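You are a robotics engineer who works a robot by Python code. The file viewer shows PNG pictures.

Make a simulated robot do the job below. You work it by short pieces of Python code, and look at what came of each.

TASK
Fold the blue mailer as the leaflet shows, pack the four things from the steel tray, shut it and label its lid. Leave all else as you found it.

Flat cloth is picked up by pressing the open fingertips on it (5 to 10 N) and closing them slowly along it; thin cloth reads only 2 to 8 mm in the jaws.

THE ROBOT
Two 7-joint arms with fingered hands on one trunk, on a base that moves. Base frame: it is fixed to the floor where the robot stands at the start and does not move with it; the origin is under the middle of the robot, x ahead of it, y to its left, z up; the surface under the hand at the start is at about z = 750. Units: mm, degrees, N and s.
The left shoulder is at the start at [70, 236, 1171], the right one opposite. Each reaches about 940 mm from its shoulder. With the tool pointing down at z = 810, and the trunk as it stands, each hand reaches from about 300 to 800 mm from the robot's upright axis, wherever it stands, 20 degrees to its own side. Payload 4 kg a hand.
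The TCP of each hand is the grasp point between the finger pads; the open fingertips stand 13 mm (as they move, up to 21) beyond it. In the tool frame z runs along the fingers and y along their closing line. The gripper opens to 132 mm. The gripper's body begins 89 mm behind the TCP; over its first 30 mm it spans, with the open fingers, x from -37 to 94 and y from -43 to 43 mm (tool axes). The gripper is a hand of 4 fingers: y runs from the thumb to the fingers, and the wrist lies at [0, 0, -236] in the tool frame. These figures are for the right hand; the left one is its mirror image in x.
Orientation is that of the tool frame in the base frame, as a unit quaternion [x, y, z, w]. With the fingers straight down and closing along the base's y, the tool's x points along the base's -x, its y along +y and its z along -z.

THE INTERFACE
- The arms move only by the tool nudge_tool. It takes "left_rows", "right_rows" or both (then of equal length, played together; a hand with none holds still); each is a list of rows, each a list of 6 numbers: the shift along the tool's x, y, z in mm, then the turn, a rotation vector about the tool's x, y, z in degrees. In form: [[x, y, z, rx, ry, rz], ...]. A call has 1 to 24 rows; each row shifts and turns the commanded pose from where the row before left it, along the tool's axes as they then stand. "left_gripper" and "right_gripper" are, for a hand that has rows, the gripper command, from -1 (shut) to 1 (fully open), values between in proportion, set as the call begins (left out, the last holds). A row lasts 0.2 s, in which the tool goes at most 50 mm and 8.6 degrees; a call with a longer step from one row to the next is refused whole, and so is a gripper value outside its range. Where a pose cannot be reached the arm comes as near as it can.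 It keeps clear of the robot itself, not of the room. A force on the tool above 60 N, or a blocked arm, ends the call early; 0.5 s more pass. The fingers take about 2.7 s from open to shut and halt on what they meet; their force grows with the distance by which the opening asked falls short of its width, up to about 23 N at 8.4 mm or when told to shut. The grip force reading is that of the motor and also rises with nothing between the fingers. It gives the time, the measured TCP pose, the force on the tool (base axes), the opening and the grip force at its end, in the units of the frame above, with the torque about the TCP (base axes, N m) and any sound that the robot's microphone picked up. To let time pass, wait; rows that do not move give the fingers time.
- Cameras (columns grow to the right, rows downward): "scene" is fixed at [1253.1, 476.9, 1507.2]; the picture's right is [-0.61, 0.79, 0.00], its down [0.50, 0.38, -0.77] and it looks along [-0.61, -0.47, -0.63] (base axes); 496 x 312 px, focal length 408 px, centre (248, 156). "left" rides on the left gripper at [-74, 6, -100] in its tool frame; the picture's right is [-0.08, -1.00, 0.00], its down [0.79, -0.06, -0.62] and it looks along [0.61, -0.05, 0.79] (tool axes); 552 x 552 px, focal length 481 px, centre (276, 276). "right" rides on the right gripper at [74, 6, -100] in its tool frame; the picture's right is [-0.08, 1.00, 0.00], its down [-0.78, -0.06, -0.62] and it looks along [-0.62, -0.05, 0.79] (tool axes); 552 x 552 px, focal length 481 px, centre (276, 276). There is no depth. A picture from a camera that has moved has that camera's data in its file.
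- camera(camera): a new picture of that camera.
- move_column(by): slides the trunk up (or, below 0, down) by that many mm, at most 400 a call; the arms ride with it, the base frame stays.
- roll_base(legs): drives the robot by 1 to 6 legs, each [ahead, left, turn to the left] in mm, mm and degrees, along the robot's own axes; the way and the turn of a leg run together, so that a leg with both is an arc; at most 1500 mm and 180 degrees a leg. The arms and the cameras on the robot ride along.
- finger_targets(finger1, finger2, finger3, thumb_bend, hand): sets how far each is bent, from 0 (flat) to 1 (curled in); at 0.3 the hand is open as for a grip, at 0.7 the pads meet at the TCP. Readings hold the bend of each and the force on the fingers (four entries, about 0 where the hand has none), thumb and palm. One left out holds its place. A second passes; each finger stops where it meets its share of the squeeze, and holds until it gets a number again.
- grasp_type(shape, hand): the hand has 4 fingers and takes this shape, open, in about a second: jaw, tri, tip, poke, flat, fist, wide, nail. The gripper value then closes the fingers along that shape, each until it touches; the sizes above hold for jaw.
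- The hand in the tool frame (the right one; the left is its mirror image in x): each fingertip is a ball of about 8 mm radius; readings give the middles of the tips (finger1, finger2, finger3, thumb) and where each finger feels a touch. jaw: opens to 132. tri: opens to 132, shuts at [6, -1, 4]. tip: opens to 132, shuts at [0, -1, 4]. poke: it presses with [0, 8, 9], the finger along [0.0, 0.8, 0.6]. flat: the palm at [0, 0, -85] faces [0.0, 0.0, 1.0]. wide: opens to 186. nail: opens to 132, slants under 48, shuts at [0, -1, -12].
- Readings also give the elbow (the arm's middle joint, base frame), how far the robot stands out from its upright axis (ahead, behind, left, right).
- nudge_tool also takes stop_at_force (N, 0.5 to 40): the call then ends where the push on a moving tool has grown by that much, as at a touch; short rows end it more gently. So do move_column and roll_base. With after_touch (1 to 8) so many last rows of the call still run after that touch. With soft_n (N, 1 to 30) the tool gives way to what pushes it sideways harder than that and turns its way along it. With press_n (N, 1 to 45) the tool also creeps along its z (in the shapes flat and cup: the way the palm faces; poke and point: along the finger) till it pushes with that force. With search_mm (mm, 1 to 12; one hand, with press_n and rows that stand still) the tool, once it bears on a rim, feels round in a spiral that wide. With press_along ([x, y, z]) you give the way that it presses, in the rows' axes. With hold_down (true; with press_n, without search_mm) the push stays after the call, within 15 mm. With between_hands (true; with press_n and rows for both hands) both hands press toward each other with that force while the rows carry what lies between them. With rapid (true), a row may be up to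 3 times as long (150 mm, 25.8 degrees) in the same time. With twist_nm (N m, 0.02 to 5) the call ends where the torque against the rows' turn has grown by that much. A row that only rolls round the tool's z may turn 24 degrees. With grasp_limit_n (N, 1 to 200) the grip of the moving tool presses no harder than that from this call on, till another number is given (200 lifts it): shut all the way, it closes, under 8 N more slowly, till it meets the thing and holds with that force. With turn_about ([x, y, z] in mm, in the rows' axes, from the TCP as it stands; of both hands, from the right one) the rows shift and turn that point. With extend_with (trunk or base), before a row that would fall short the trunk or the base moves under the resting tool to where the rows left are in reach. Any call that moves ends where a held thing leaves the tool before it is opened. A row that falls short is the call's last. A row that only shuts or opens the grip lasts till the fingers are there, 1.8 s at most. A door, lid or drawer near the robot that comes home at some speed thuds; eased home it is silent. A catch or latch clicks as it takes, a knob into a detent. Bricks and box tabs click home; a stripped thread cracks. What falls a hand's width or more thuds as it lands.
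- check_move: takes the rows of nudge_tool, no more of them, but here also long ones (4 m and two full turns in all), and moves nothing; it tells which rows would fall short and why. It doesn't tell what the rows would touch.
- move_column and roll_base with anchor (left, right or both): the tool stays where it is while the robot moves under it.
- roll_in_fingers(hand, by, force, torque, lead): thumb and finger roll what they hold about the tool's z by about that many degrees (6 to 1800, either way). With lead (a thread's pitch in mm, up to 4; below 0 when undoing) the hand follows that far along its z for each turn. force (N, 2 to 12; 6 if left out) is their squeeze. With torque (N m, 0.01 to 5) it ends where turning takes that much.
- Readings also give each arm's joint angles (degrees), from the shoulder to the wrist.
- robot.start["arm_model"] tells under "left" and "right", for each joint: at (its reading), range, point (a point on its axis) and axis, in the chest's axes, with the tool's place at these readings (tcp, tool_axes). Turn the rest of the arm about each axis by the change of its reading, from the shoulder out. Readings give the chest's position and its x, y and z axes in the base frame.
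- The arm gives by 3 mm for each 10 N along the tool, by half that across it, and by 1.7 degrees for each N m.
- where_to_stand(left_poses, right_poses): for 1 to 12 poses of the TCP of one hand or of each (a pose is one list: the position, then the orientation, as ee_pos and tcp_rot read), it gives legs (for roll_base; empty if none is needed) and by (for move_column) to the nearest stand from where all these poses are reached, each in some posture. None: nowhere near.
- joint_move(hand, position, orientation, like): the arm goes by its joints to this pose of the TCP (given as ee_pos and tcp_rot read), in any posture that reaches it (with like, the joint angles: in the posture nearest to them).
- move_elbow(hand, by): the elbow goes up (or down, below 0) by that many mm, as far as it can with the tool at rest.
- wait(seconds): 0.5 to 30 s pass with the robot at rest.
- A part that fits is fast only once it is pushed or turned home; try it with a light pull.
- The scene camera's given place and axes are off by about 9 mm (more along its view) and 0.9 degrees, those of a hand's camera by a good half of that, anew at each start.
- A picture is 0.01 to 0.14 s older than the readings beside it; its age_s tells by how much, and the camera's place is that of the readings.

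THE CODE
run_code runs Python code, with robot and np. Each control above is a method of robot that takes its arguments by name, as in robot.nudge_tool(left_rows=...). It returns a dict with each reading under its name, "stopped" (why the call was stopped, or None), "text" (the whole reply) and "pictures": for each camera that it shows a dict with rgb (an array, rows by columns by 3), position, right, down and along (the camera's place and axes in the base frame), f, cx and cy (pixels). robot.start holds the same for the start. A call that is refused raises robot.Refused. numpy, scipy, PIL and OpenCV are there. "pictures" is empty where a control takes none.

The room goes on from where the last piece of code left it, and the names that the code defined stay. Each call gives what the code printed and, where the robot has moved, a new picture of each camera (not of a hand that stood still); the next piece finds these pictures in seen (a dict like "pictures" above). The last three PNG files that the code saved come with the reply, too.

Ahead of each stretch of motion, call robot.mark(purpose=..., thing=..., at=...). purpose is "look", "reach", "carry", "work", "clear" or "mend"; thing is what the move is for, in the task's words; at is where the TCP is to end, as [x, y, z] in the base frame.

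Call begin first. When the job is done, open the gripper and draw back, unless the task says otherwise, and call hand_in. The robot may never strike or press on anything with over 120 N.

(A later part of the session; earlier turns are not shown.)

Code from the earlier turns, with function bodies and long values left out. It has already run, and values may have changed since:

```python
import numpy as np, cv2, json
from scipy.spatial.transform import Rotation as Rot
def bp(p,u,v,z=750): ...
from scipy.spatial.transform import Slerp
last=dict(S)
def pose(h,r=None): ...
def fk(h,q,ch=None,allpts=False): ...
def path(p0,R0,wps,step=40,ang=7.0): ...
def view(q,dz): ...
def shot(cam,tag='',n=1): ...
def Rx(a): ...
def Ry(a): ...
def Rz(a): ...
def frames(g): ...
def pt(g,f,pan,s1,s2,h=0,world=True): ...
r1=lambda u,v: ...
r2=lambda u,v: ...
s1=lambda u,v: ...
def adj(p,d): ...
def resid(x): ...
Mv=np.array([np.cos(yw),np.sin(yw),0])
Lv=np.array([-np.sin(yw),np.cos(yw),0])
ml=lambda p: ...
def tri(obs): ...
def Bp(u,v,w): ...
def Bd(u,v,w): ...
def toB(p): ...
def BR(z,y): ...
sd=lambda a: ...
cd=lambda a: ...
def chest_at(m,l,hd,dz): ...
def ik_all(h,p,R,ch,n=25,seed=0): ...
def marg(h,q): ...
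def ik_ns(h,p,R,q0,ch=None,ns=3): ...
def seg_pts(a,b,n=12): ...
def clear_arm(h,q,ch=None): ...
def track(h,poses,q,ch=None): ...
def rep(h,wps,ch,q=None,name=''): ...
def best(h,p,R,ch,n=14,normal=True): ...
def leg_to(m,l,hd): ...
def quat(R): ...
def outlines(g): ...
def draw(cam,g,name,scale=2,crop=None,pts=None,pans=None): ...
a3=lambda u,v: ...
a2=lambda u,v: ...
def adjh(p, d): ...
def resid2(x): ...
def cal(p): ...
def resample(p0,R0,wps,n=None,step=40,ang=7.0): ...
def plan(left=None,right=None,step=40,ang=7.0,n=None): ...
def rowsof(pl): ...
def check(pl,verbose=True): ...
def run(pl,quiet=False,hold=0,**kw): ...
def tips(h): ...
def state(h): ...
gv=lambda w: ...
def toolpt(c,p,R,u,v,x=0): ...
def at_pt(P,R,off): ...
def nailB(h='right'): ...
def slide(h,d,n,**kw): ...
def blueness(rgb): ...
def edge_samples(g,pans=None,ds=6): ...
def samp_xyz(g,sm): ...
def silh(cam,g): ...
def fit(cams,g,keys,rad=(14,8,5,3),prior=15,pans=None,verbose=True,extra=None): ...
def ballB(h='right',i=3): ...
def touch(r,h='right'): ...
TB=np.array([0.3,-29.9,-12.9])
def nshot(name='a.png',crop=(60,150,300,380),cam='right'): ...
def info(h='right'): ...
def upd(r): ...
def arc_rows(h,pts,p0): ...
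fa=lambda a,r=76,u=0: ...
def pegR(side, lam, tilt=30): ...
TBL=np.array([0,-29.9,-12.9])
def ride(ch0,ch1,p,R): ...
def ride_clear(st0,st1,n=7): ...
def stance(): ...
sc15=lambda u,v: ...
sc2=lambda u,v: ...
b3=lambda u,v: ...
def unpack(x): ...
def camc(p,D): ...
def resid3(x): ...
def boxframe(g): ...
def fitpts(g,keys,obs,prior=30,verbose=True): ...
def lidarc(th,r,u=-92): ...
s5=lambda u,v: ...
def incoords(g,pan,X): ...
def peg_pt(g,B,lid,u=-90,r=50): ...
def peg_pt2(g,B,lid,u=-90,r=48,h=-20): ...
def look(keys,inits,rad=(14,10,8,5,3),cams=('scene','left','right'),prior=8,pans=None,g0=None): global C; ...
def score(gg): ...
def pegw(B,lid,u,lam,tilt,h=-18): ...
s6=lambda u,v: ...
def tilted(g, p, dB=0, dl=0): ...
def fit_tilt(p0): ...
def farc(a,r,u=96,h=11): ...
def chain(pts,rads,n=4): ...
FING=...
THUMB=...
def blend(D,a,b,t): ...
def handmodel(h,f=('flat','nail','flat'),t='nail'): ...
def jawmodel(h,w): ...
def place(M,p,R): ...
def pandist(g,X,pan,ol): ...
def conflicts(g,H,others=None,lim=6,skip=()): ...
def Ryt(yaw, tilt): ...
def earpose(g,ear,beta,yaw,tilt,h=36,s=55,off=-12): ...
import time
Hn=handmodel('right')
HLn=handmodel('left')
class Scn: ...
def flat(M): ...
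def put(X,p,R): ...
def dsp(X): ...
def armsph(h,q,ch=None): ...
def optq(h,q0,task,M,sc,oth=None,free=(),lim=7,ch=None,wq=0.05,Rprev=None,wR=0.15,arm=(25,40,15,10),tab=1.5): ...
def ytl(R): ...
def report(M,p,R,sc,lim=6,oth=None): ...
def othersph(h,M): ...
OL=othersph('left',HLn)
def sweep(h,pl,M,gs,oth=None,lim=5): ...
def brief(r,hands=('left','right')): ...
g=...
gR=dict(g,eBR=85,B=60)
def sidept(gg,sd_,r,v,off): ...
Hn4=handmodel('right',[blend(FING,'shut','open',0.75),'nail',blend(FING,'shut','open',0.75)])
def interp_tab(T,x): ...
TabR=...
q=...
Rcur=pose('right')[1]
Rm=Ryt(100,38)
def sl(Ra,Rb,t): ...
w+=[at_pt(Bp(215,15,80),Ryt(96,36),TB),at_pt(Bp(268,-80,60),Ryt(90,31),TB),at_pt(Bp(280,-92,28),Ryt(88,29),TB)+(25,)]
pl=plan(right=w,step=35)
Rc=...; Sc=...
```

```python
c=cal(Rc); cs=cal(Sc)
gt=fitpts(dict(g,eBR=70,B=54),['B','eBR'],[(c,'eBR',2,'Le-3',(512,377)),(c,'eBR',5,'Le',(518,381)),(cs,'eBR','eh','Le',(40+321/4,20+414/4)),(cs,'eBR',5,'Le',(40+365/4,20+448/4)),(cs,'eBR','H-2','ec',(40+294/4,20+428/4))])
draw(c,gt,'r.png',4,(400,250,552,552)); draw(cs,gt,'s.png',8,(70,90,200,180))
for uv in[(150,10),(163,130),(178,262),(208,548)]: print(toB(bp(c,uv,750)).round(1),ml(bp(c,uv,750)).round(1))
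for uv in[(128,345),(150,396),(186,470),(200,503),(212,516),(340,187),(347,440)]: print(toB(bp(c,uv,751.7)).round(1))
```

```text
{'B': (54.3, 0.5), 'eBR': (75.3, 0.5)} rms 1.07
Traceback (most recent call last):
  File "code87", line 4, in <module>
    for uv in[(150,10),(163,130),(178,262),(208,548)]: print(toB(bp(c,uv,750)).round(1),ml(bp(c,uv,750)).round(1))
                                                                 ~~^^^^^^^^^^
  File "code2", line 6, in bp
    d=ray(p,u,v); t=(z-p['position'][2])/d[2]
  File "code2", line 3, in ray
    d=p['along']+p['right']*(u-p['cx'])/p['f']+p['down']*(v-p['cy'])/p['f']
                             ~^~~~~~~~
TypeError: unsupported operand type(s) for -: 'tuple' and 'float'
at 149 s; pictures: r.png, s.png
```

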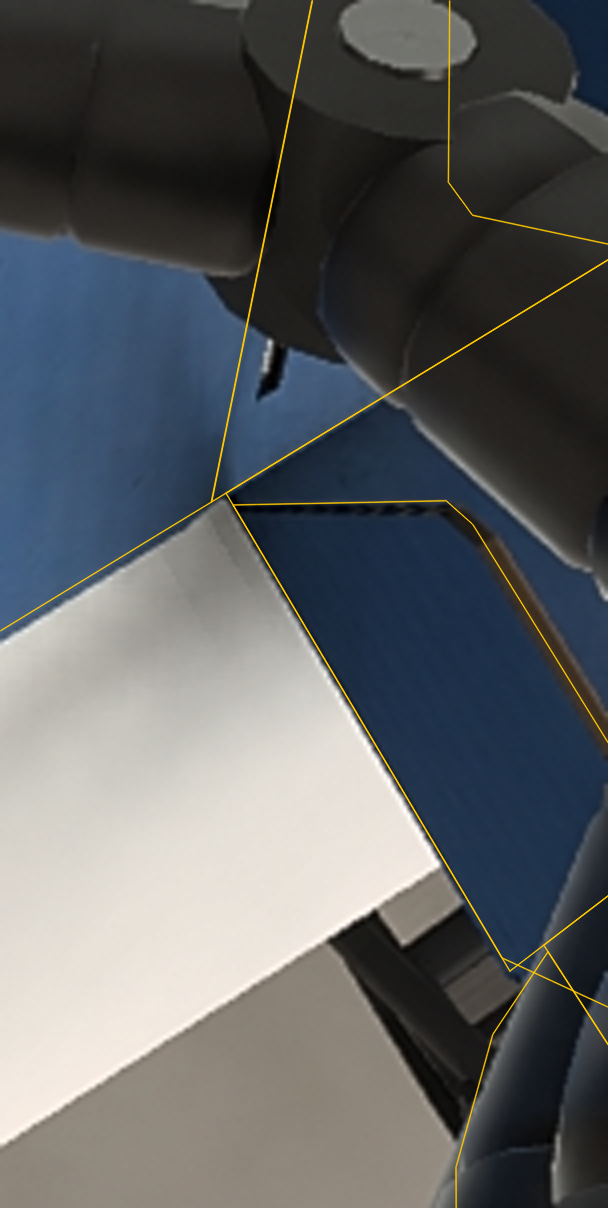

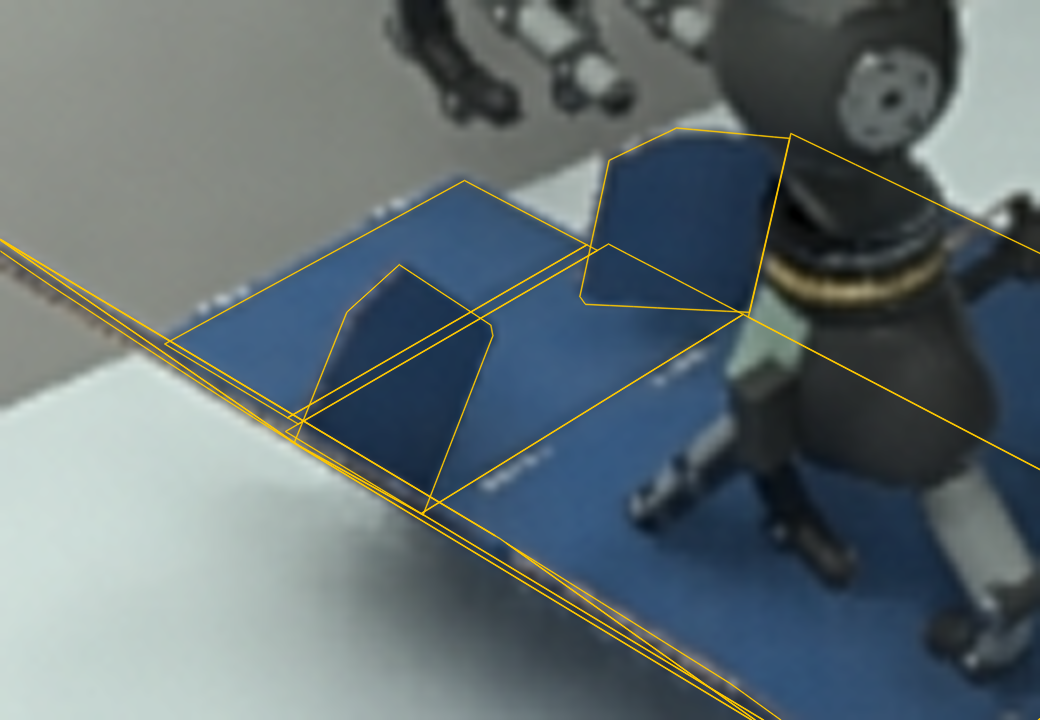

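```python
g=gt
for uv in[(150,10),(163,130),(178,262),(208,548)]: print(toB(bp(c,*uv,750)).round(1),ml(bp(c,*uv,750)).round(1))
for uv in[(128,345),(150,396),(186,470),(200,503),(212,516),(340,187),(347,440)]: print(toB(bp(c,*uv,751.7)).round(1))
for uv in[(137,130),(151,230)]:
    for z in (750,740,730,720): print(z,ml(bp(c,*uv,z)).round(1))
print(toB(c['position']),ml(c['position']))
```

```text
[ 254.6 -143.5   -1.7] [ 573.8 -390.8  750. ]
[ 258.9 -116.2   -1.7] [ 601.4 -391.   750. ]
[265.2 -75.1  -1.7] [ 642.9 -391.1  750. ]
[294.  104.9  -1.7] [ 825.3 -393.   750. ]
[288.7 -53.4   0. ]
[289.  -26.5   0. ]
[288.1  26.6   0. ]
[288.4  56.8   0. ]
[285.8  73.7   0. ]
[204.8 -79.8   0. ]
[204.4  79.3   0. ]
750 [ 600.4 -397.7  750. ]
740 [ 603.8 -395.3  740. ]
730 [ 607.2 -392.9  730. ]
720 [ 610.7 -390.5  720. ]
750 [ 629.6 -398.   750. ]
740 [ 635.4 -395.6  740. ]
730 [ 641.2 -393.2  730. ]
720 [ 647.  -390.8  720. ]
[ 288.5 -163.9  120.6] [ 558.6 -427.4  872.3]
at 149 s; pictures: none, as the robot has not moved
```

```python
print(ml(np.array(last['right_elbow'])),clear_arm('right',np.array(last['right_joint angles'])))
R_=Ryt(86,30.5)
wa=[at_pt(Bp(281,-91,-13.5),R_,TB)+(15,),at_pt(Bp(281.5,-62,-13.5),R_,TB)+(15,)]
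TabR=[(0,155.5,-62,86,30.5),(8,149,-56,86,32),(20,135,-42,88,34),(30,124,-32,94,32),(40,118,-26,102,28),(60,112,-15,110,22),(80,112,-10,116,14),(98,112,-10,118,4)]
def sidepose(ph,Tab=TabR):
    rr,v,yaw,tilt=interp_tab(Tab,ph); gg=dict(g,R=ph); return at_pt(sidept(gg,'R',rr,v,-12),Ryt(yaw,tilt),TB)
wb=[sidepose(ph)+(14,) for ph in(4,8,14,20,30,40,50)]
for ph in (4,8,14,20,30,40,50): print(ph,report(Hn,*sidepose(ph),Scn(dict(g,R=ph)),8,OL))
pl=plan(right=wa); sweep('right',pl,Hn,g,OL)
if check(plan(right=wa+wb)):
    robot.mark(purpose='reach',thing='right side wall of the mailer',at=wa[-1][0].tolist())
    r=run(pl,stop_at_force=6); info(); print(ml(np.array(last['right_elbow'])))
    if not r['stopped']:
        robot.mark(purpose='work',thing='right side wall of the mailer',at=wb[-1][0].tolist())
        r=run(plan(right=wb)); info()
    Rc=shot('right','side50'); Sc=shot('scene','x',2); draw(cal(Rc),dict(g,R=50),'r.png',2); draw(cal(Sc),dict(g,R=50),'s.png',5,(40,30,240,200))
```

```text
[ 395.9 -431.5 1204.4] [ 27.1 457.8 315.   74.4]
4 {'th/R2': 0, 'th/table': -12}
8 {'th/R2': 0, 'th/table': -3}
14 {'th/R2': 1}
20 {'th/R2': 1}
30 {'th/R2': 1}
40 {'th/R2': 1}
50 {'th/R2': 1}
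   1 [248. -90.   4.] {'th/table': -10}
   2 [249. -88.  -9.] {'th/table': -24}
   3 [249. -74.  -9.] {'th/R2': 2, 'th/table': -24}
   4 [249. -59.  -9.] {'th/R2': 2, 'th/table': -24}
n 14 | every row is in reach
   right err 0.0 q [  91.   28. -124.   63.  -63.   40.   -8.] clear wall/stand/disp/table [ 19. 456. 298.  29.]
t=152.7 stopped=None
 R B=[249.8 -58.1 -10.4] F=[ 0.1 -0.1 -0.5] w=39.5 ff=[0.0, 0.0, 0.0, 0.0, 0.1, 0.1] q=[75, 29, -120, 39, -59, 49, -8]
  | right joints allow a turn about the tool's z of: [200.0, -190.0]
F [ 0.1 -0.1 -0.5] ff [0.0, 0.0, 0.0, 0.0, 0.1, 0.1] thumb [281.5 -60.1 -14.1] tool [ -0.3 -29.4 -12.8] touch-rel [None, None, None, None]
[ 447.4 -379.3 1165.2]
t=155.0 stopped=None
 R B=[177.5 -29.6  83.9] F=[ 1.4 -1.1 -0.8] w=39.2 ff=[0.0, 0.1, 0.0, 0.0, 1.2, 0.0] q=[89, 30, -118, 63, -68, 37, -11]
  | right joints allow a turn about the tool's z of: [190.0, -180.0]
F [ 1.4 -1.1 -0.8] ff [0.0, 0.1, 0.0, 0.0, 1.2, 0.0] thumb [207.5 -20.3  81.6] tool [ -0.7 -29.3 -11.6] touch-rel [None, None, None, [-1.3, 8.2, -1.4]]
at 155 s; pictures: scene, right, r.png, s.png
```

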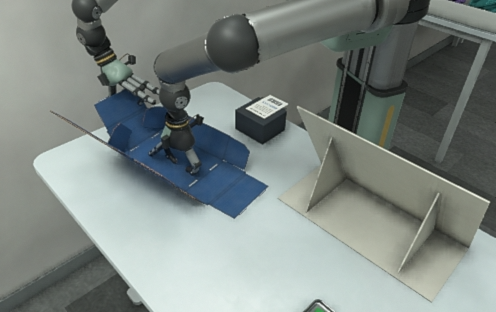

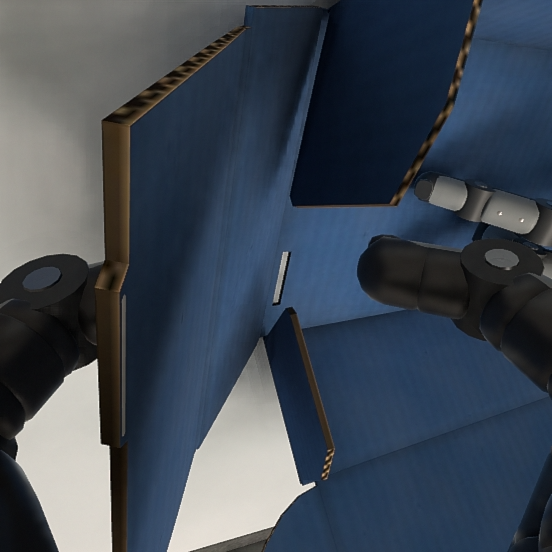

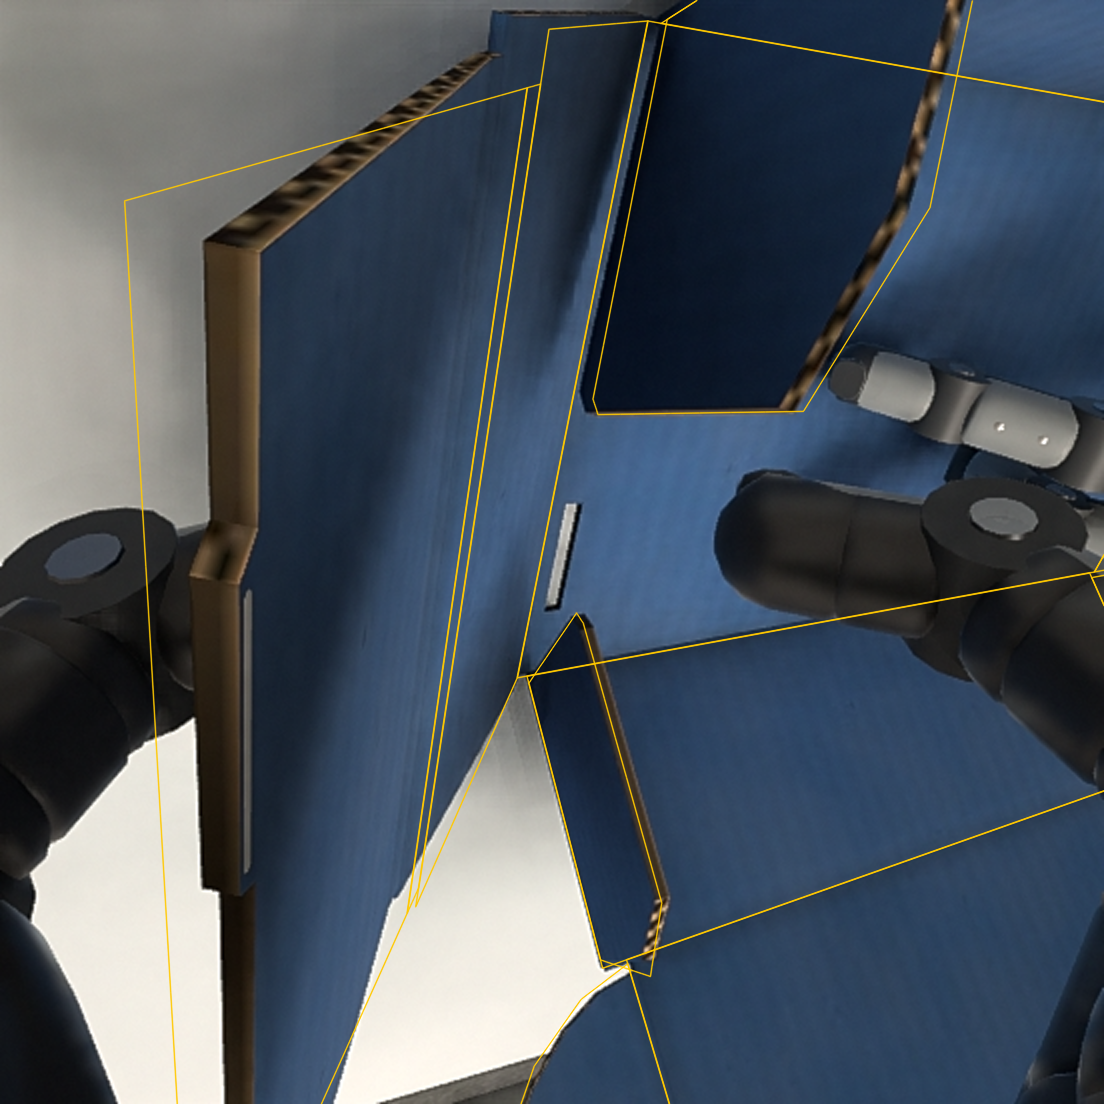

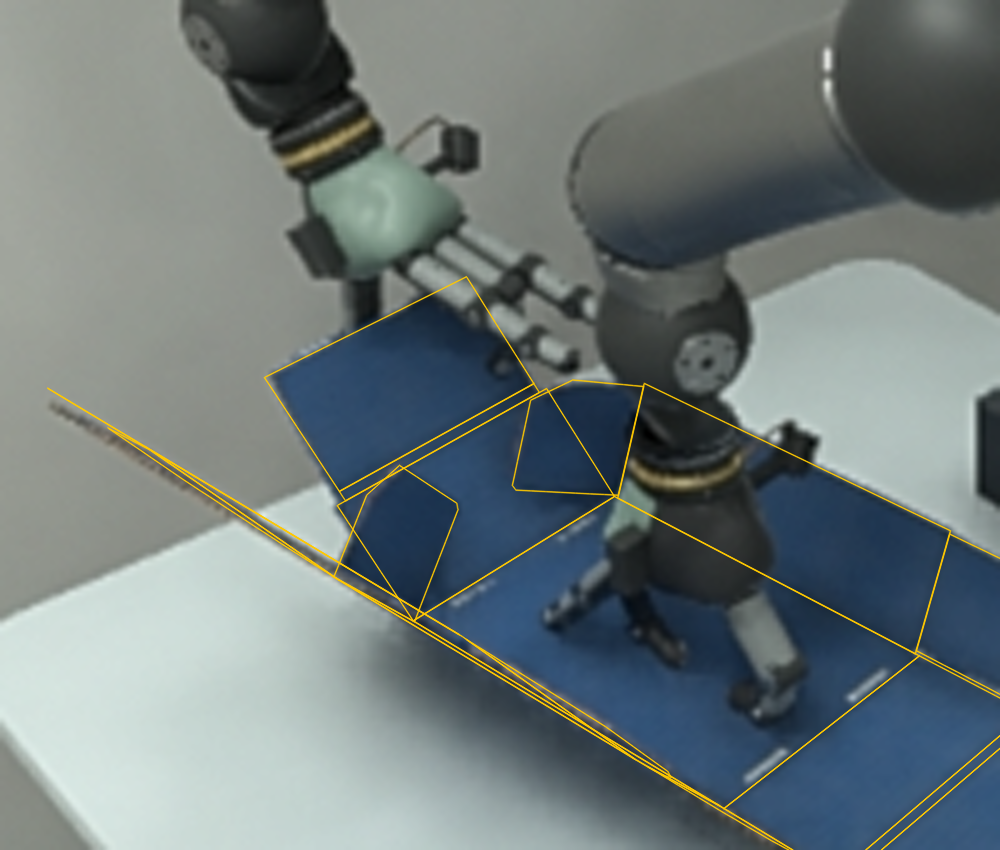

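```python
wb=[sidepose(ph)+(12,) for ph in(60,70,80,90,98)]
pl=plan(right=wb)
if check(pl):
    robot.mark(purpose='work',thing='right side wall of the mailer',at=wb[-1][0].tolist())
    r=run(pl); info()
    gg=dict(g,R=93,R1=7,R2=6,eFR=93,eBR=93)
    Rc=shot('right','side98'); Sc=shot('scene','x',2); draw(cal(Rc),gg,'r.png',2); draw(cal(Sc),gg,'s.png',5,(40,30,240,200))
```

```text
n 8 | every row is in reach
   right err 0.0 q [  98.   27. -120.   94.  -62.    9.   10.] clear wall/stand/disp/table [115. 400. 230. 132.]
t=157.2 stopped=None
 R B=[ 94.8 -23.6 103.3] F=[ 2.5 -0.2 -0.6] w=39.4 ff=[0.0, 0.0, 0.0, 0.0, 1.8, 0.0] q=[94, 29, -114, 94, -68, 6, 8]
  | right joints allow a turn about the tool's z of: [170.0, -190.0]
F [ 2.5 -0.2 -0.6] ff [0.0, 0.0, 0.0, 0.0, 1.8, 0.0] thumb [121.9  -9.6 113.3] tool [  0.5 -29.7 -12.1] touch-rel [None, None, None, [-7.5, 5.4, 8.8]]
at 157 s; pictures: scene, right, r.png, s.png
```

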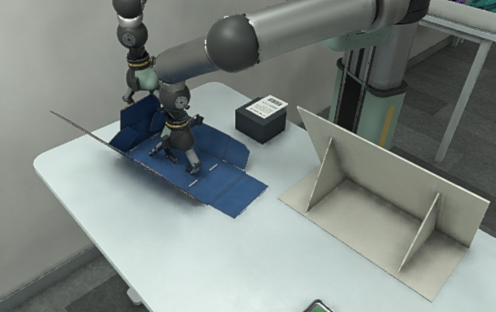

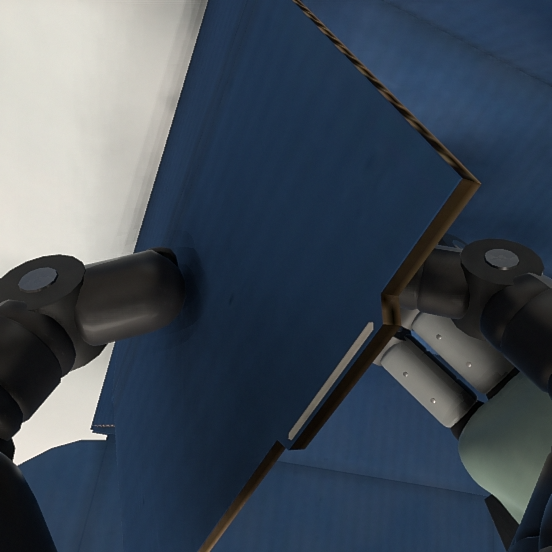

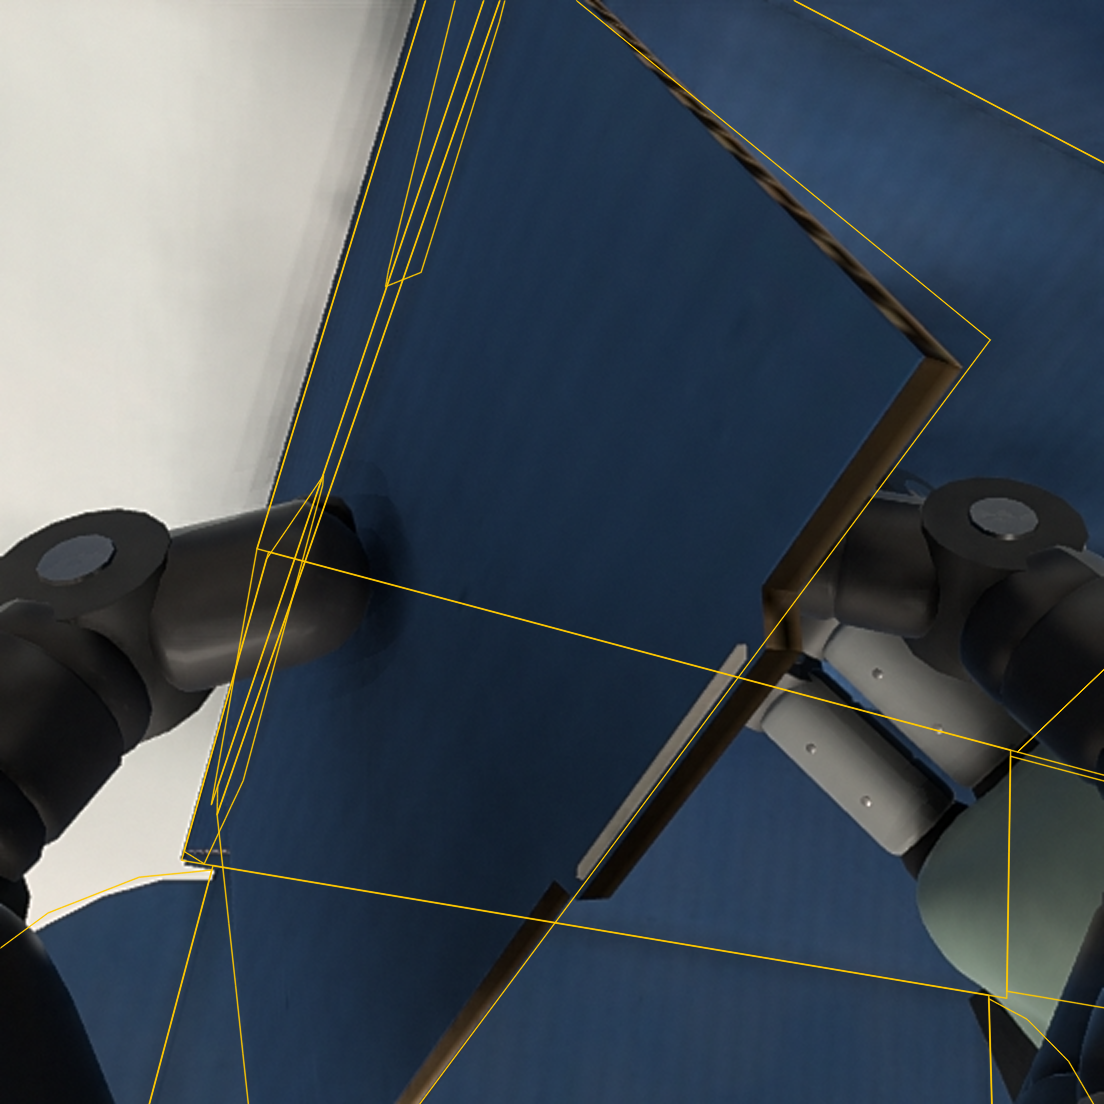

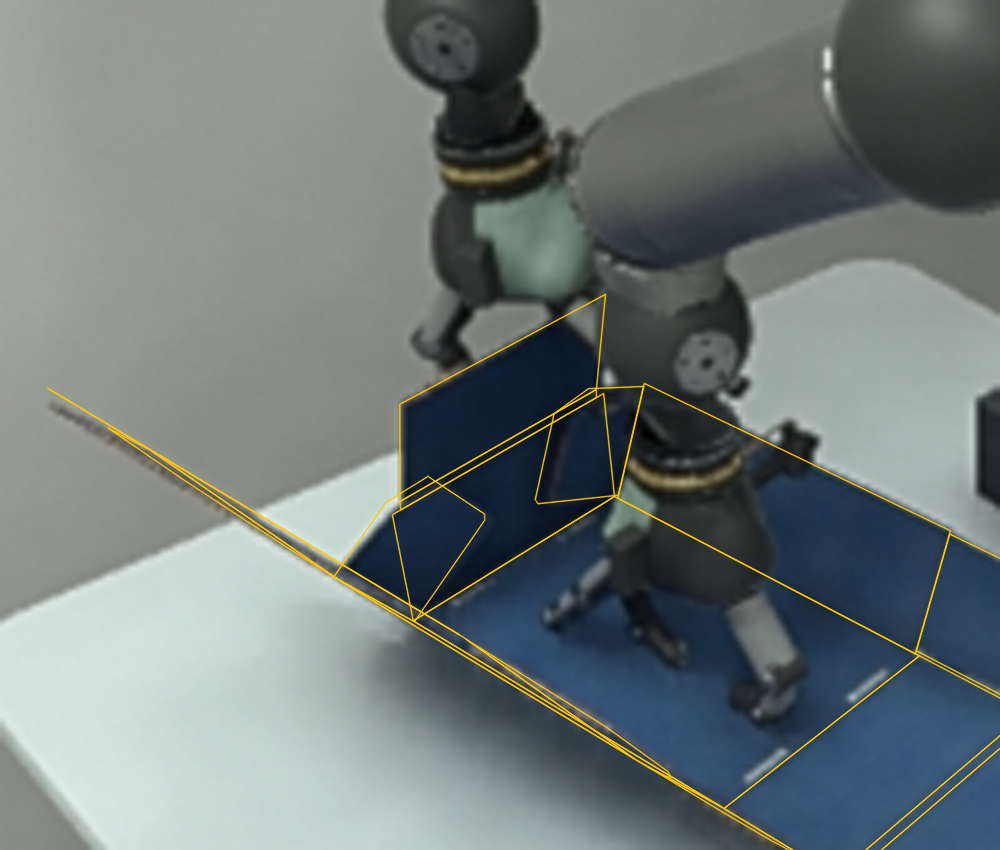

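```python
THUMB['flat']=[(-104,-13),(-88,-30),(-66,-54),(-35,-89)]
def Rw(side,tau,sy=1,yaw=0):
    z=np.array([-side*sd(tau),0,-cd(tau)]); y=np.array([0,sy,0.]); Rq=Rz(yaw); return BR(Rq@z,Rq@y)
for h,side in(('right',1),('left',-1)):
  for du in ((0,-60) if h=='right' else (0,100)):
    for tau in (50,65,80):
      for sy in (1,-1):
        p=Bp(side*120+du,0,38); R=Rw(side,tau,sy)
        ss=best(h,p,R,None,10)
        print(h,du,tau,sy,[(q.round().astype(int).tolist(),clear_arm(h,q).round().astype(int).tolist()) for q in ss[:1]])
```

```text
right 0 50 1 [([77, 21, -127, 42, -45, 70, 98], [99, 448, 284, 56])]
right 0 50 -1 [([75, 19, -125, 37, -53, 71, -90], [99, 443, 284, 30])]
right 0 65 1 [([64, 17, -129, 19, -1, 96, 132], [67, 428, 259, 35])]
right 0 65 -1 [([64, 17, -129, 19, -1, 96, -48], [67, 427, 258, -4])]
right 0 80 1 []
right 0 80 -1 []
right -60 50 1 [([76, 26, -116, 56, -48, 56, 101], [135, 429, 245, 56])]
right -60 50 -1 [([72, 24, -107, 50, -62, 52, -90], [145, 449, 245, 30])]
right -60 65 1 [([71, 21, -125, 41, -27, 80, 111], [126, 442, 253, 35])]
right -60 65 -1 [([69, 17, -124, 34, -42, 83, -82], [126, 432, 253, -4])]
right -60 80 1 []
right -60 80 -1 []
left 0 50 1 [([33, 55, -77, 116, -16, -18, 139], [573, 16, 173, 56])]
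left 0 50 -1 [([0, 38, -30, 114, -43, -24, -56], [588, -55, 173, 30])]
left 0 65 1 [([25, 56, -77, 110, 1, 0, 130], [601, -12, 176, 35])]
left 0 65 -1 [([-7, 39, -28, 109, -31, -4, -67], [601, -54, 176, -4])]
left 0 80 1 [([19, 52, -77, 100, 13, 19, 127], [608, -44, 178, 11])]
left 0 80 -1 [([-8, 37, -30, 99, -25, 18, -73], [608, -52, 178, -38])]
left 100 50 1 [([36, 39, -74, 106, -22, -24, 142], [474, 0, 175, 56])]
left 100 50 -1 [([12, 25, -38, 104, -42, -31, -57], [489, -52, 175, 30])]
left 100 65 1 [([30, 41, -77, 102, -3, -7, 132], [502, -20, 171, 35])]
left 100 65 -1 [([3, 25, -34, 100, -32, -13, -70], [502, -56, 171, -4])]
left 100 80 1 [([24, 38, -77, 93, 9, 12, 127], [510, -48, 170, 11])]
left 100 80 -1 [([15, 36, -62, 93, -3, 13, -61], [510, -56, 170, -38])]
at 157 s; pictures: none, as the robot has not moved
```

```python
g.update(R=60,R1=4,R2=4,eFR=76,eBR=76)
def RytL(yaw,tilt): return Ryt(-yaw,tilt)
ORh=put(flat(jawmodel('right',0))[0],Bp(55,0,6),Ryt(90,0))
def tryL(P,R,gg,M=HLn,q0=None,off=TBL,h='left'):
    p,R=at_pt(P,R,off); q0=np.array(last[h+'_joint angles']) if q0 is None else q0
    q,c=optq(h,q0,lambda p_,R_:np.r_[(p_-p)*3,np.degrees(Rot.from_matrix(R.T@R_).as_rotvec())*10],M,Scn(gg,['base']),lim=-50,tab=-100,arm=(30,70,15,-50),wq=0.02)
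    p_,R_=fk(h,q); return q,'e%d %s clr%s %s'%(np.linalg.norm(p_-p)+3*np.degrees(Rot.from_matrix(R.T@R_).magnitude()),q.round().astype(int).tolist(),clear_arm(h,q).round().astype(int).tolist(),report(M,p,R,Scn(gg),5,ORh))
for ear,rows in(('eFL',[(0,10,30),(0,45,30),(50,45,30),(100,80,30),(135,90,30)]),('eBL',[(0,100,30),(0,120,30),(50,105,35),(100,100,35),(135,100,38)])):
    for be,yaw,tilt in rows:
        gg=dict(g,**{ear:be}); print(ear,be,yaw,tilt,tryL(pt(gg,frames(gg),ear,42,55,-12),RytL(yaw,tilt),gg)[1])
for ph,rr,v,yaw,tilt in[(8,140,-60,0,35),(8,140,-60,45,35),(8,140,-60,90,33),(30,124,-40,80,30),(60,112,-15,90,22),(95,112,-10,90,4)]:
    gg=dict(g,L=ph,eFL=max(75,ph),eBL=max(75,ph)); print('L',ph,yaw,tryL(sidept(gg,'L',rr,v,-12),RytL(yaw,tilt),gg)[1])
```

```text
eFL 0 10 30 e0 [-9, 1, -32, 120, -89, -117, 134] clr[505, 31, 52, 76] {'th/eFL': 1}
eFL 0 45 30 e2 [80, 7, -127, 127, -73, -60, 197] clr[532, 29, 31, 75] {'th/eFL': 1}
eFL 50 45 30 e1 [84, 15, -124, 127, -65, -55, 183] clr[528, 39, 76, 96] {'th/eFL': 1}
eFL 100 80 30 e0 [94, 23, -133, 124, -24, -36, 119] clr[528, 70, 91, 105] {'th/eFL': 1}
eFL 135 90 30 e0 [82, 27, -117, 118, -34, -31, 103] clr[495, 81, 88, 101] {'th/eFL': 1, 'other': -3}
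eBL 0 100 30 e0 [84, 44, -122, 101, -26, -1, 71] clr[605, 153, 244, 70] {'f2/B': 4, 'f2/eBL': 3, 'th/eBL': 0, 'body/wL': 3}
eBL 0 120 30 e0 [87, 40, -125, 94, -29, 13, 54] clr[604, 159, 265, 70] {'th/eBL': 1, 'body/wL': 0}
eBL 50 105 35 e0 [85, 48, -120, 108, -25, -1, 67] clr[596, 150, 219, 95] {'th/eBL': 1}
eBL 100 100 35 e0 [84, 42, -118, 109, -26, -7, 77] clr[552, 140, 195, 108] {'th/eBL': 1}
eBL 135 100 38 e0 [83, 39, -117, 104, -22, -6, 76] clr[525, 149, 200, 102] {'th/eBL': 1, 'other': 5}
L 8 0 e1 [-9, 19, -33, 123, -88, -111, 151] clr[594, -13, 101, 49] {'th/L2': 0, 'th/table': -5}
L 8 45 e3 [81, 31, -158, 132, 29, -71, 102] clr[629, -41, 88, 49] {'th/L2': 0, 'th/table': -5}
L 8 90 e1 [80, 54, -142, 129, 0, -31, 66] clr[671, 7, 136, 49] {'f3/eFL': 3, 'th/L2': 0, 'th/table': -4}
L 30 80 e1 [53, 60, -94, 133, -36, -40, 83] clr[642, 0, 124, 94] {'th/L2': 1}
L 60 90 e0 [80, 44, -107, 127, -52, -25, 101] clr[588, 74, 143, 135] {'th/L2': 1}
L 95 90 e0 [94, 16, -113, 108, -64, -5, 119] clr[498, 174, 158, 153] {'th/L2': 1, 'other': 4}
at 157 s; pictures: none, as the robot has not moved
```

```python
g_now=dict(g)
def keyposes():
    K={'left':[],'right':[]}
    for ear,be,yaw,tilt in[('eFL',0,50,28),('eFL',135,80,28),('eBL',0,115,28),('eBL',135,100,36)]:
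        gg=dict(g,**{ear:be}); K['left'].append(at_pt(pt(gg,frames(gg),ear,42,55,-12),RytL(yaw,tilt),TBL))
    for ph,rr,v,yaw,tilt in[(10,150,-30,90,30),(95,112,-10,90,4)]:
        gg=dict(g,L=ph); K['left'].append(at_pt(sidept(gg,'L',rr,v,-12),RytL(yaw,tilt),TBL))
    K['left']+=[(Bp(-135,25,36),Rw(-1,62)),(Bp(-120,0,36),Rw(-1,62)),(Bp(-235,0,115),RytL(90,10)),(Bp(-122,0,40),RytL(90,0))]
    K['right']=[(Bp(60,-100,45),Ryt(0,24)),(Bp(60,-80,45),Ryt(0,0)),(Bp(235,0,115),Ryt(90,10)),(Bp(122,0,40),Ryt(90,0))]
    return K
def evalplace(m,l,yaw,dz=90,verbose=False):
    global g
    P=m*Mv+l*Lv; g=dict(g_now,x=P[0],y=P[1],yaw=yaw); K=keyposes(); g=g_now
    ch=chest_at(234,110,-29.8,dz); out={}
    for h in K:
        q=np.array([85,25,-115,90,-50,0,90.]) if h=='left' else np.array([90,28,-115,85,-60,10,30.]); res=[]
        for p,R in K[h]:
            for p_,R_ in path(*fk(h,q,ch),[(p,R)])[1::3]: q,e=ik_ns(h,p_,R_,q,ch,ns=4)
            q,e=ik_ns(h,p,R,q,ch,ns=10); res.append([e,marg(h,q),*clear_arm(h,q,ch)[:3]])
            if verbose: print(h,q.round(),np.round(res[-1]))
        res=np.array(res); out[h]=[int(res[:,0].max()),*res[:,1:].min(0).round().astype(int).tolist()]
    return out
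t0=time.time()
for yaw in(-20,-35):
    for m,l in[(680,-120),(680,-190),(730,-130),(730,-190)]:
        print(yaw,m,l,evalplace(m,l,yaw),round(time.time()-t0))
```

```text
-20 680 -120 {'left': [0, 17, 496, 8, 87], 'right': [0, 15, 53, 260, 62]} 1
-20 680 -190 {'left': [0, 19, 426, 41, 74], 'right': [0, 16, 42, 329, 90]} 1
-20 730 -130 {'left': [0, 19, 486, 50, 128], 'right': [0, 15, 78, 283, 108]} 1
-20 730 -190 {'left': [0, 19, 426, 40, 121], 'right': [0, 16, 54, 339, 134]} 2
-35 680 -120 {'left': [0, 19, 469, 62, 145], 'right': [21, 0, 28, 242, 47]} 3
-35 680 -190 {'left': [0, 5, 399, 54, 123], 'right': [0, 0, 25, 297, 74]} 4
-35 730 -130 {'left': [73, 0, 441, 69, 185], 'right': [11, 0, 44, 261, 97]} 5
-35 730 -190 {'left': [31, 0, 399, 64, 172], 'right': [0, 3, 40, 310, 112]} 5
at 157 s; pictures: none, as the robot has not moved
```

```python
for dz in (90,140):
  for yaw in(-10,-18,-25):
    for m,l in[(700,-140),(700,-180),(730,-140),(730,-180),(750,-160)]:
        print(dz,yaw,m,l,evalplace(m,l,yaw,dz))
print(evalplace(720,-150,-22,90,True))
print(ml(Bp(0,0,0)))
```

```text
90 -10 700 -140 {'left': [0, 19, 479, 13, 66], 'right': [0, 16, 53, 307, 98]}
90 -10 700 -180 {'left': [0, 19, 439, 36, 66], 'right': [0, 17, 39, 346, 109]}
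90 -10 730 -140 {'left': [0, 19, 479, 32, 94], 'right': [0, 16, 61, 314, 125]}
90 -10 730 -180 {'left': [0, 19, 439, 35, 94], 'right': [0, 17, 47, 353, 134]}
90 -10 750 -160 {'left': [0, 19, 459, 39, 113], 'right': [0, 16, 60, 339, 147]}
90 -18 700 -140 {'left': [0, 19, 479, 24, 90], 'right': [0, 16, 66, 289, 91]}
90 -18 700 -180 {'left': [0, 19, 439, 42, 87], 'right': [0, 16, 48, 327, 105]}
90 -18 730 -140 {'left': [0, 19, 479, 47, 118], 'right': [0, 15, 75, 296, 114]}
90 -18 730 -180 {'left': [0, 19, 439, 41, 115], 'right': [0, 16, 56, 334, 131]}
90 -18 750 -160 {'left': [0, 19, 459, 43, 135], 'right': [0, 16, 71, 321, 139]}
90 -25 700 -140 {'left': [0, 19, 468, 46, 115], 'right': [0, 10, 49, 273, 80]}
90 -25 700 -180 {'left': [0, 19, 428, 46, 108], 'right': [0, 15, 48, 312, 100]}
90 -25 730 -140 {'left': [0, 19, 468, 51, 143], 'right': [0, 13, 64, 282, 105]}
90 -25 730 -180 {'left': [0, 14, 428, 45, 137], 'right': [0, 15, 62, 319, 121]}
90 -25 750 -160 {'left': [0, 8, 448, 50, 158], 'right': [0, 15, 74, 307, 128]}
140 -10 700 -140 {'left': [0, 19, 479, 9, 66], 'right': [0, 17, 60, 307, 98]}
140 -10 700 -180 {'left': [0, 19, 439, 32, 66], 'right': [0, 18, 47, 346, 109]}
140 -10 730 -140 {'left': [0, 20, 479, 29, 94], 'right': [0, 17, 69, 314, 125]}
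140 -10 730 -180 {'left': [0, 19, 439, 43, 94], 'right': [0, 18, 55, 353, 134]}
140 -10 750 -160 {'left': [0, 19, 459, 47, 113], 'right': [0, 18, 68, 339, 147]}
140 -18 700 -140 {'left': [0, 20, 479, 22, 90], 'right': [0, 16, 70, 289, 90]}
140 -18 700 -180 {'left': [0, 19, 439, 41, 87], 'right': [0, 17, 55, 327, 105]}
140 -18 730 -140 {'left': [0, 19, 479, 46, 118], 'right': [0, 16, 81, 296, 114]}
140 -18 730 -180 {'left': [0, 19, 439, 49, 115], 'right': [0, 17, 62, 334, 131]}
140 -18 750 -160 {'left': [0, 19, 459, 52, 135], 'right': [0, 17, 78, 321, 139]}
140 -25 700 -140 {'left': [0, 20, 468, 45, 115], 'right': [0, 14, 52, 273, 80]}
140 -25 700 -180 {'left': [0, 18, 428, 56, 108], 'right': [0, 16, 51, 312, 100]}
140 -25 730 -140 {'left': [0, 12, 468, 64, 143], 'right': [0, 14, 67, 282, 105]}
140 -25 730 -180 {'left': [1, 0, 428, 59, 137], 'right': [0, 16, 66, 319, 121]}
140 -25 750 -160 {'left': [54, 0, 422, -48, 158], 'right': [0, 15, 79, 307, 128]}
left [  74.   41. -113.  120.  -36.  -39.  107.] [  0.  24. 565.  55. 121.]
left [  80.   28. -109.  103.  -40.  -13.   84.] [  0.  38. 480. 137. 160.]
left [  82.   14. -122.   48.  -45.   40.   30.] [  0.  25. 523. 141. 362.]
left [  78.   23. -104.   70.  -43.   20.   49.] [  0.  41. 463. 134. 290.]
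left [  72.   53. -106.  100.  -38.    3.   50.] [  0.  41. 655. 125. 266.]
left [  93.   13. -112.   88.  -65.    4.   83.] [  0.  19. 469. 177. 226.]
left [ 50.  42. -82.  77. -28.  29. 127.] [  0.  45. 572.  55. 310.]
left [ 48.  43. -81.  83. -26.  24. 128.] [  0.  44. 563.  48. 281.]
left [  96.   39. -114.  102.  -60.    3.   71.] [  0.  24. 610. 170. 288.]
left [  88.   10. -118.   81.  -62.    3.   80.] [  0.  22. 484. 163. 216.]
right [  71.   42. -104.  120.  -61.  -47.  151.] [  0.  21.  76. 294. 104.]
right [  83.   31. -109.  100.  -69.   -9.  151.] [  0.  15. 115. 327. 163.]
right [  99.   43. -123.   81.  -59.   19.   32.] [  0.  24.  66. 456. 310.]
right [  90.   27. -121.   82.  -60.    4.   48.] [  0.  24. 128. 444. 210.]
{'left': [0, 19, 463, 48, 121], 'right': [0, 15, 66, 294, 104]}
[ 678.1 -117.8  751.7]
at 157 s; pictures: none, as the robot has not moved
```

```python
w=[at_pt(Bp(150,-12,122),Ryt(118,8),TB)+(14,),at_pt(Bp(182,-18,140),Ryt(122,10),TB)+(22,),(Bp(150,-50,185),Ryt(135,6))]
pl=plan(right=w,step=30); sweep('right',pl,Hn,dict(g,R=68),OL)
if check(pl):
    robot.mark(purpose='clear',thing='right side wall of the mailer',at=w[-1][0].tolist())
    r=run(pl)
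    r=upd(robot.grasp_type(shape='jaw',hand='right')); brief(r,['right'])
    Rc=shot('right','siderest'); Sc=shot('scene','x',2); draw(cal(Rc),g,'r.png',2); draw(cal(Sc),g,'s.png',5,(40,30,240,200))
```

```text
0 [107. -25. 108.] {'th/R2': -2}
   1 [120. -26. 113.] {'th/R2': -13}
   2 [137. -30. 122.] {'th/R2': -9}
   3 [155. -35. 133.] {'th/R2': -2}
   4 [152. -42. 159.] {'th/R2': 5}
n 6 | every row is in reach
   right err 0.0 q [ 110.   33. -124.   97.  -67.   20.  -13.] clear wall/stand/disp/table [101. 415. 241. 159.]
t=159.5 stopped=None
 R B=[150.2 -51.2 181.7] F=[ 0.3 -0.3  0.3] w=39.6 ff=[0.1, 0.1, 0.0, 0.2, 0.0, 0.1] q=[106, 35, -118, 97, -72, 16, -14]
  | right joints allow a turn about the tool's z of: [190.0, -170.0]
t=160.4 stopped=None
 R B=[150.9 -48.9 181.9] F=[ 0.1  0.6 -0.4] w=128.2 ff=[0.0, 0.0, 0.0, 0.0, 0.0, 0.1] q=[106, 35, -118, 97, -72, 16, -14]
at 160 s; pictures: scene, right, r.png, s.png
```

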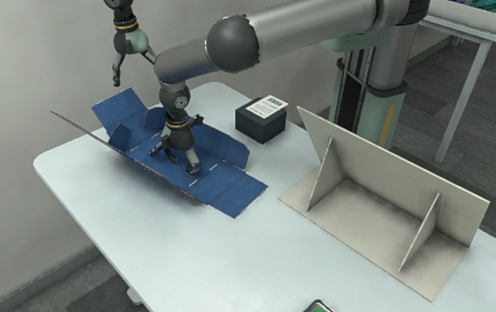

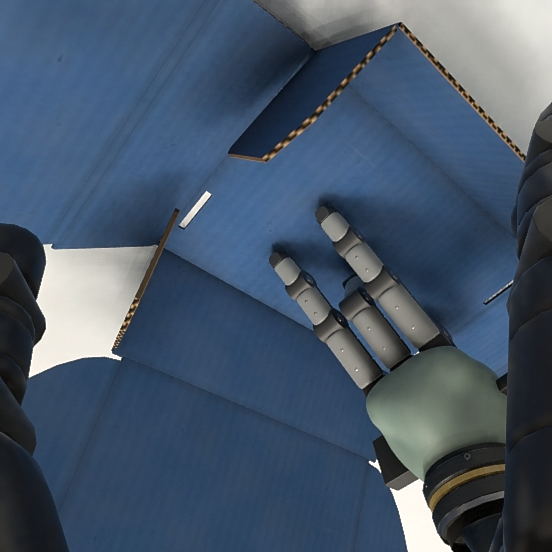

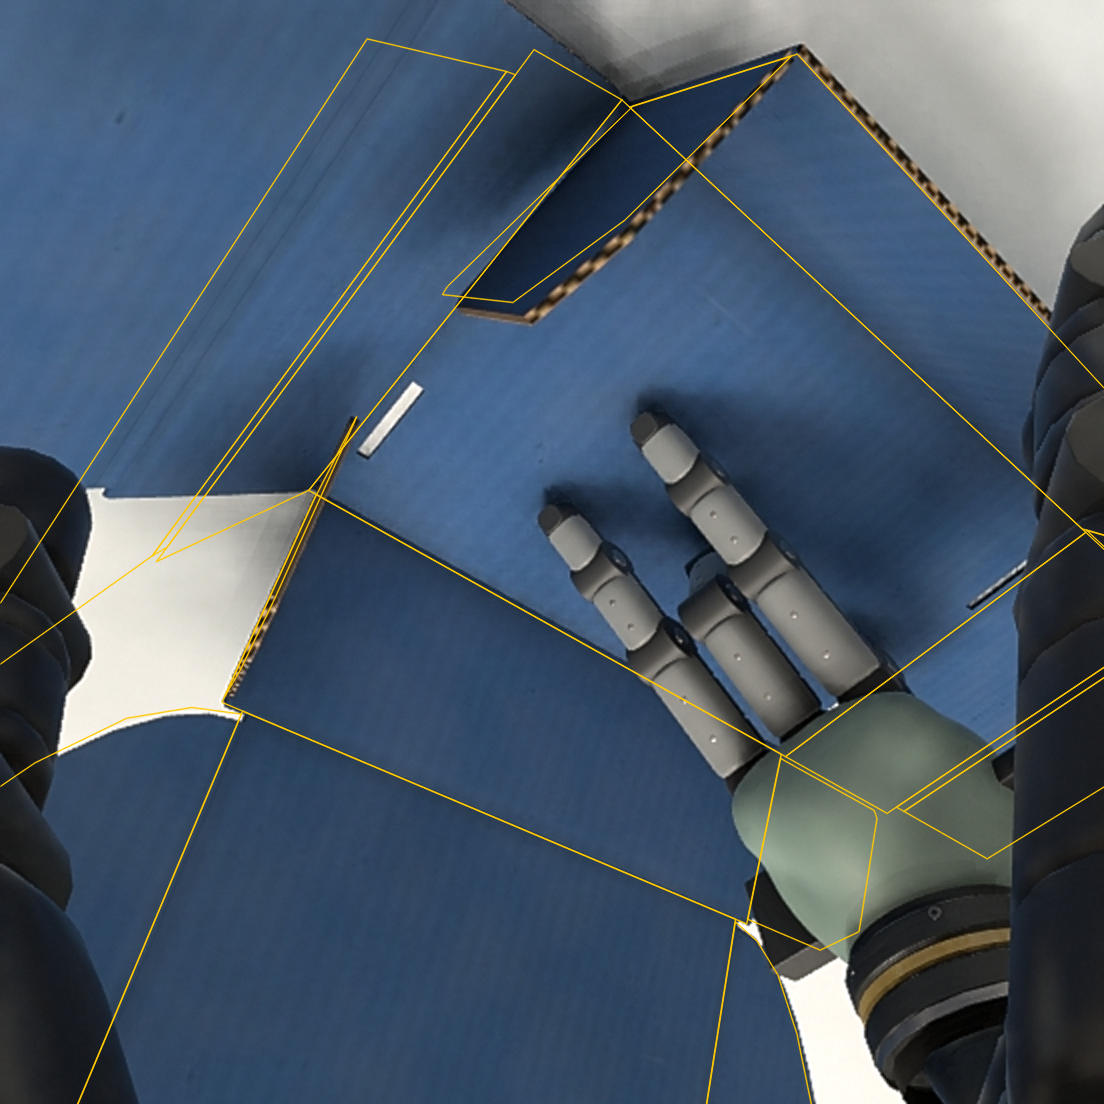

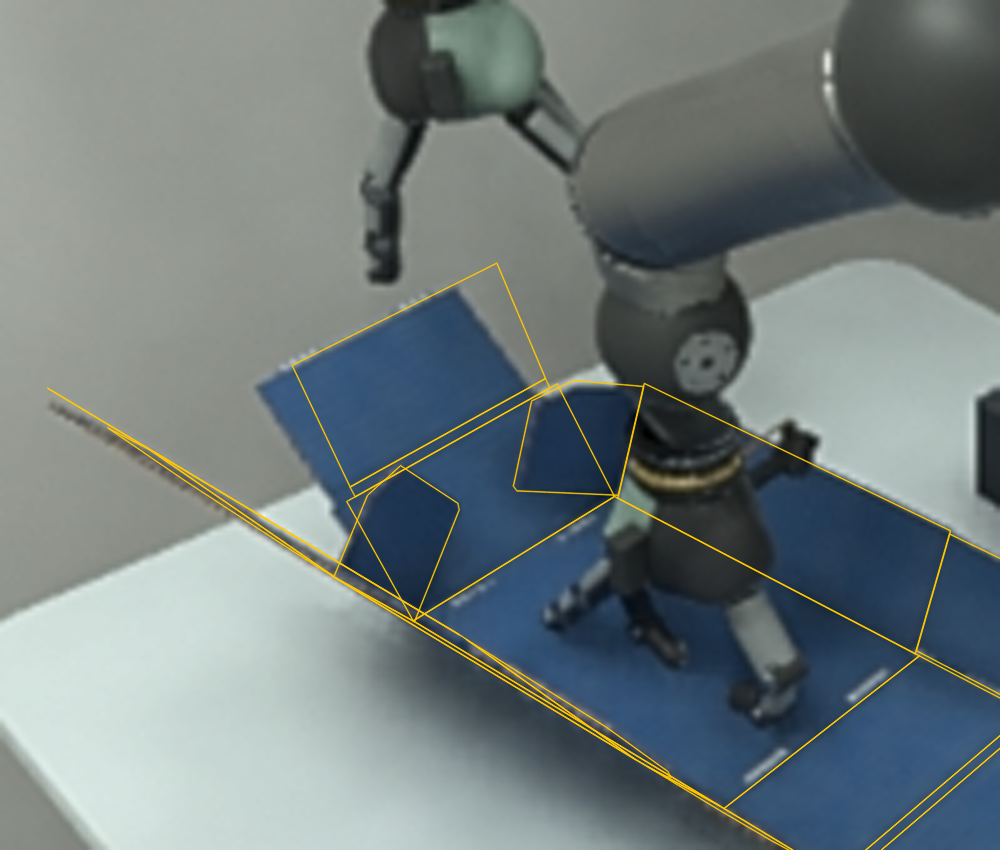

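```python
c=cal(Rc); cs=cal(Sc)
g=fitpts(dict(g,R=45,R1=2,R2=2),['R','R1','F','eFR'],[(c,'R','b','Hs',(52,248)),(c,'F','af','H',(399,23)),(c,'eFR','eh','Le',(267,160)),(c,'eFR',2,'Le-3',(229,154)),(cs,'R2','bi','Hi',(40+257/5,30+387/5)),(cs,'R2','-bi','Hi',(40+457/5,30+289/5))])
def Rfront(F,yaw=180): # hand along the front wall, fingers outside, thumb inside
    return BR((0,cd(F),-sd(F)),(0,-sd(F),-cd(F)))
def frontP(gg,u,r,h=0): return pt(gg,frames(gg),'F',u,r,h-1)
Rf=Rfront(g['F']); J50=jawmodel('right',56)
w=[(Bp(100,-110,165),sl(pose('right')[1],Rf,0.55)),(frontP(g,45,105),Rf),(frontP(g,45,42),Rf,18)]
pl=plan(right=w,step=25); sweep('right',pl,J50,g,OL); check(pl)
sweep('right',plan(right=w[:2],step=25),jawmodel('right',110),g,OL)
```

```text
{'R': (42.6, 0.9), 'R1': (0.8, 2.9), 'F': (63.2, 0.5), 'eFR': (80.5, 0.6)} rms 0.57
n 12 | every row is in reach
   right err 0.0 q [  78.   50. -119.  125.  -34.  -43.  -65.] clear wall/stand/disp/table [ 37. 342.  82.  78.]
at 160 s; pictures: scene
```

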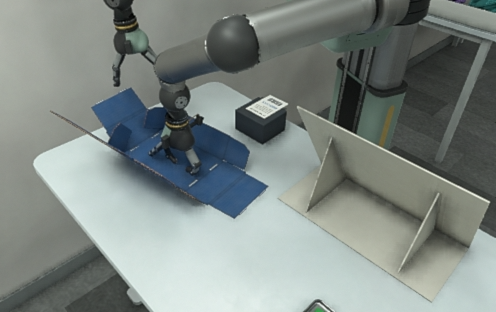

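```python
Rf=Rfront(72); Pf=frontP(g,45,40)
w=[(Bp(100,-105,165),sl(pose('right')[1],Rf,0.55)),(Pf-Rf[:,2]*68,Rf)]
pl=plan(right=w,step=22,ang=6); sweep('right',pl,jawmodel('right',110),g,OL)
if check(plan(right=w+[(Pf,Rf,18)],step=22,ang=6)):
    robot.mark(purpose='reach',thing='front wall of the mailer',at=Pf.tolist())
    r=run(pl,right_gripper=gv(36)); print(clear_arm('right',np.array(last['right_joint angles'])).round())
    r=run(plan(right=[(Pf,Rf,16)])); state('right'); print(incoords(g,'F',tips('right')).round(1))
    Rc=shot('right','front'); draw(cal(Rc),g,'r.png',2)
```

```text
n 13 | every row is in reach
   right err 0.0 q [  85.   42. -121.  121.  -47.  -33.  -51.] clear wall/stand/disp/table [ 59. 339.  94.  82.]
t=162.7 stopped=None
 R B=[  41.6 -120.8   99.5] F=[-0.3 -0.1  0. ] w=38.7 ff=[0.0, 0.0, 0.1, 0.0, 0.0, 0.0] q=[97, 43, -124, 133, -53, -30, -39]
  | right joints allow a turn about the tool's z of: [210.0, -130.0]
[ 63. 334. 106. 149.]
t=164.2 stopped=None
 R B=[ 46.2 -95.1  36.2] F=[-0.   0.2 -0.7] w=35.4 ff=[0.0, 0.0, 0.0, 0.1, 0.0, 0.1] q=[89, 40, -126, 122, -44, -32, -48]
  | right joints allow a turn about the tool's z of: [230.0, -130.0]
right tcpB [ 46.2 -95.1  36.2] tipsB [[70.2, -118.3, 23.6], [46.3, -117.8, 23.2], [23.3, -118.0, 23.3], [45.7, -68.1, 40.7]] bend [0.59, 0.59, 0.59, 0.59] clear [ 73. 339.  95.  85.]
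[[ 70.2  38.6 -24. ]
 [ 46.3  38.  -23.7]
 [ 23.3  38.2 -23.9]
 [ 45.7  31.2  28.5]]
at 164 s; pictures: scene, right, r.png
```

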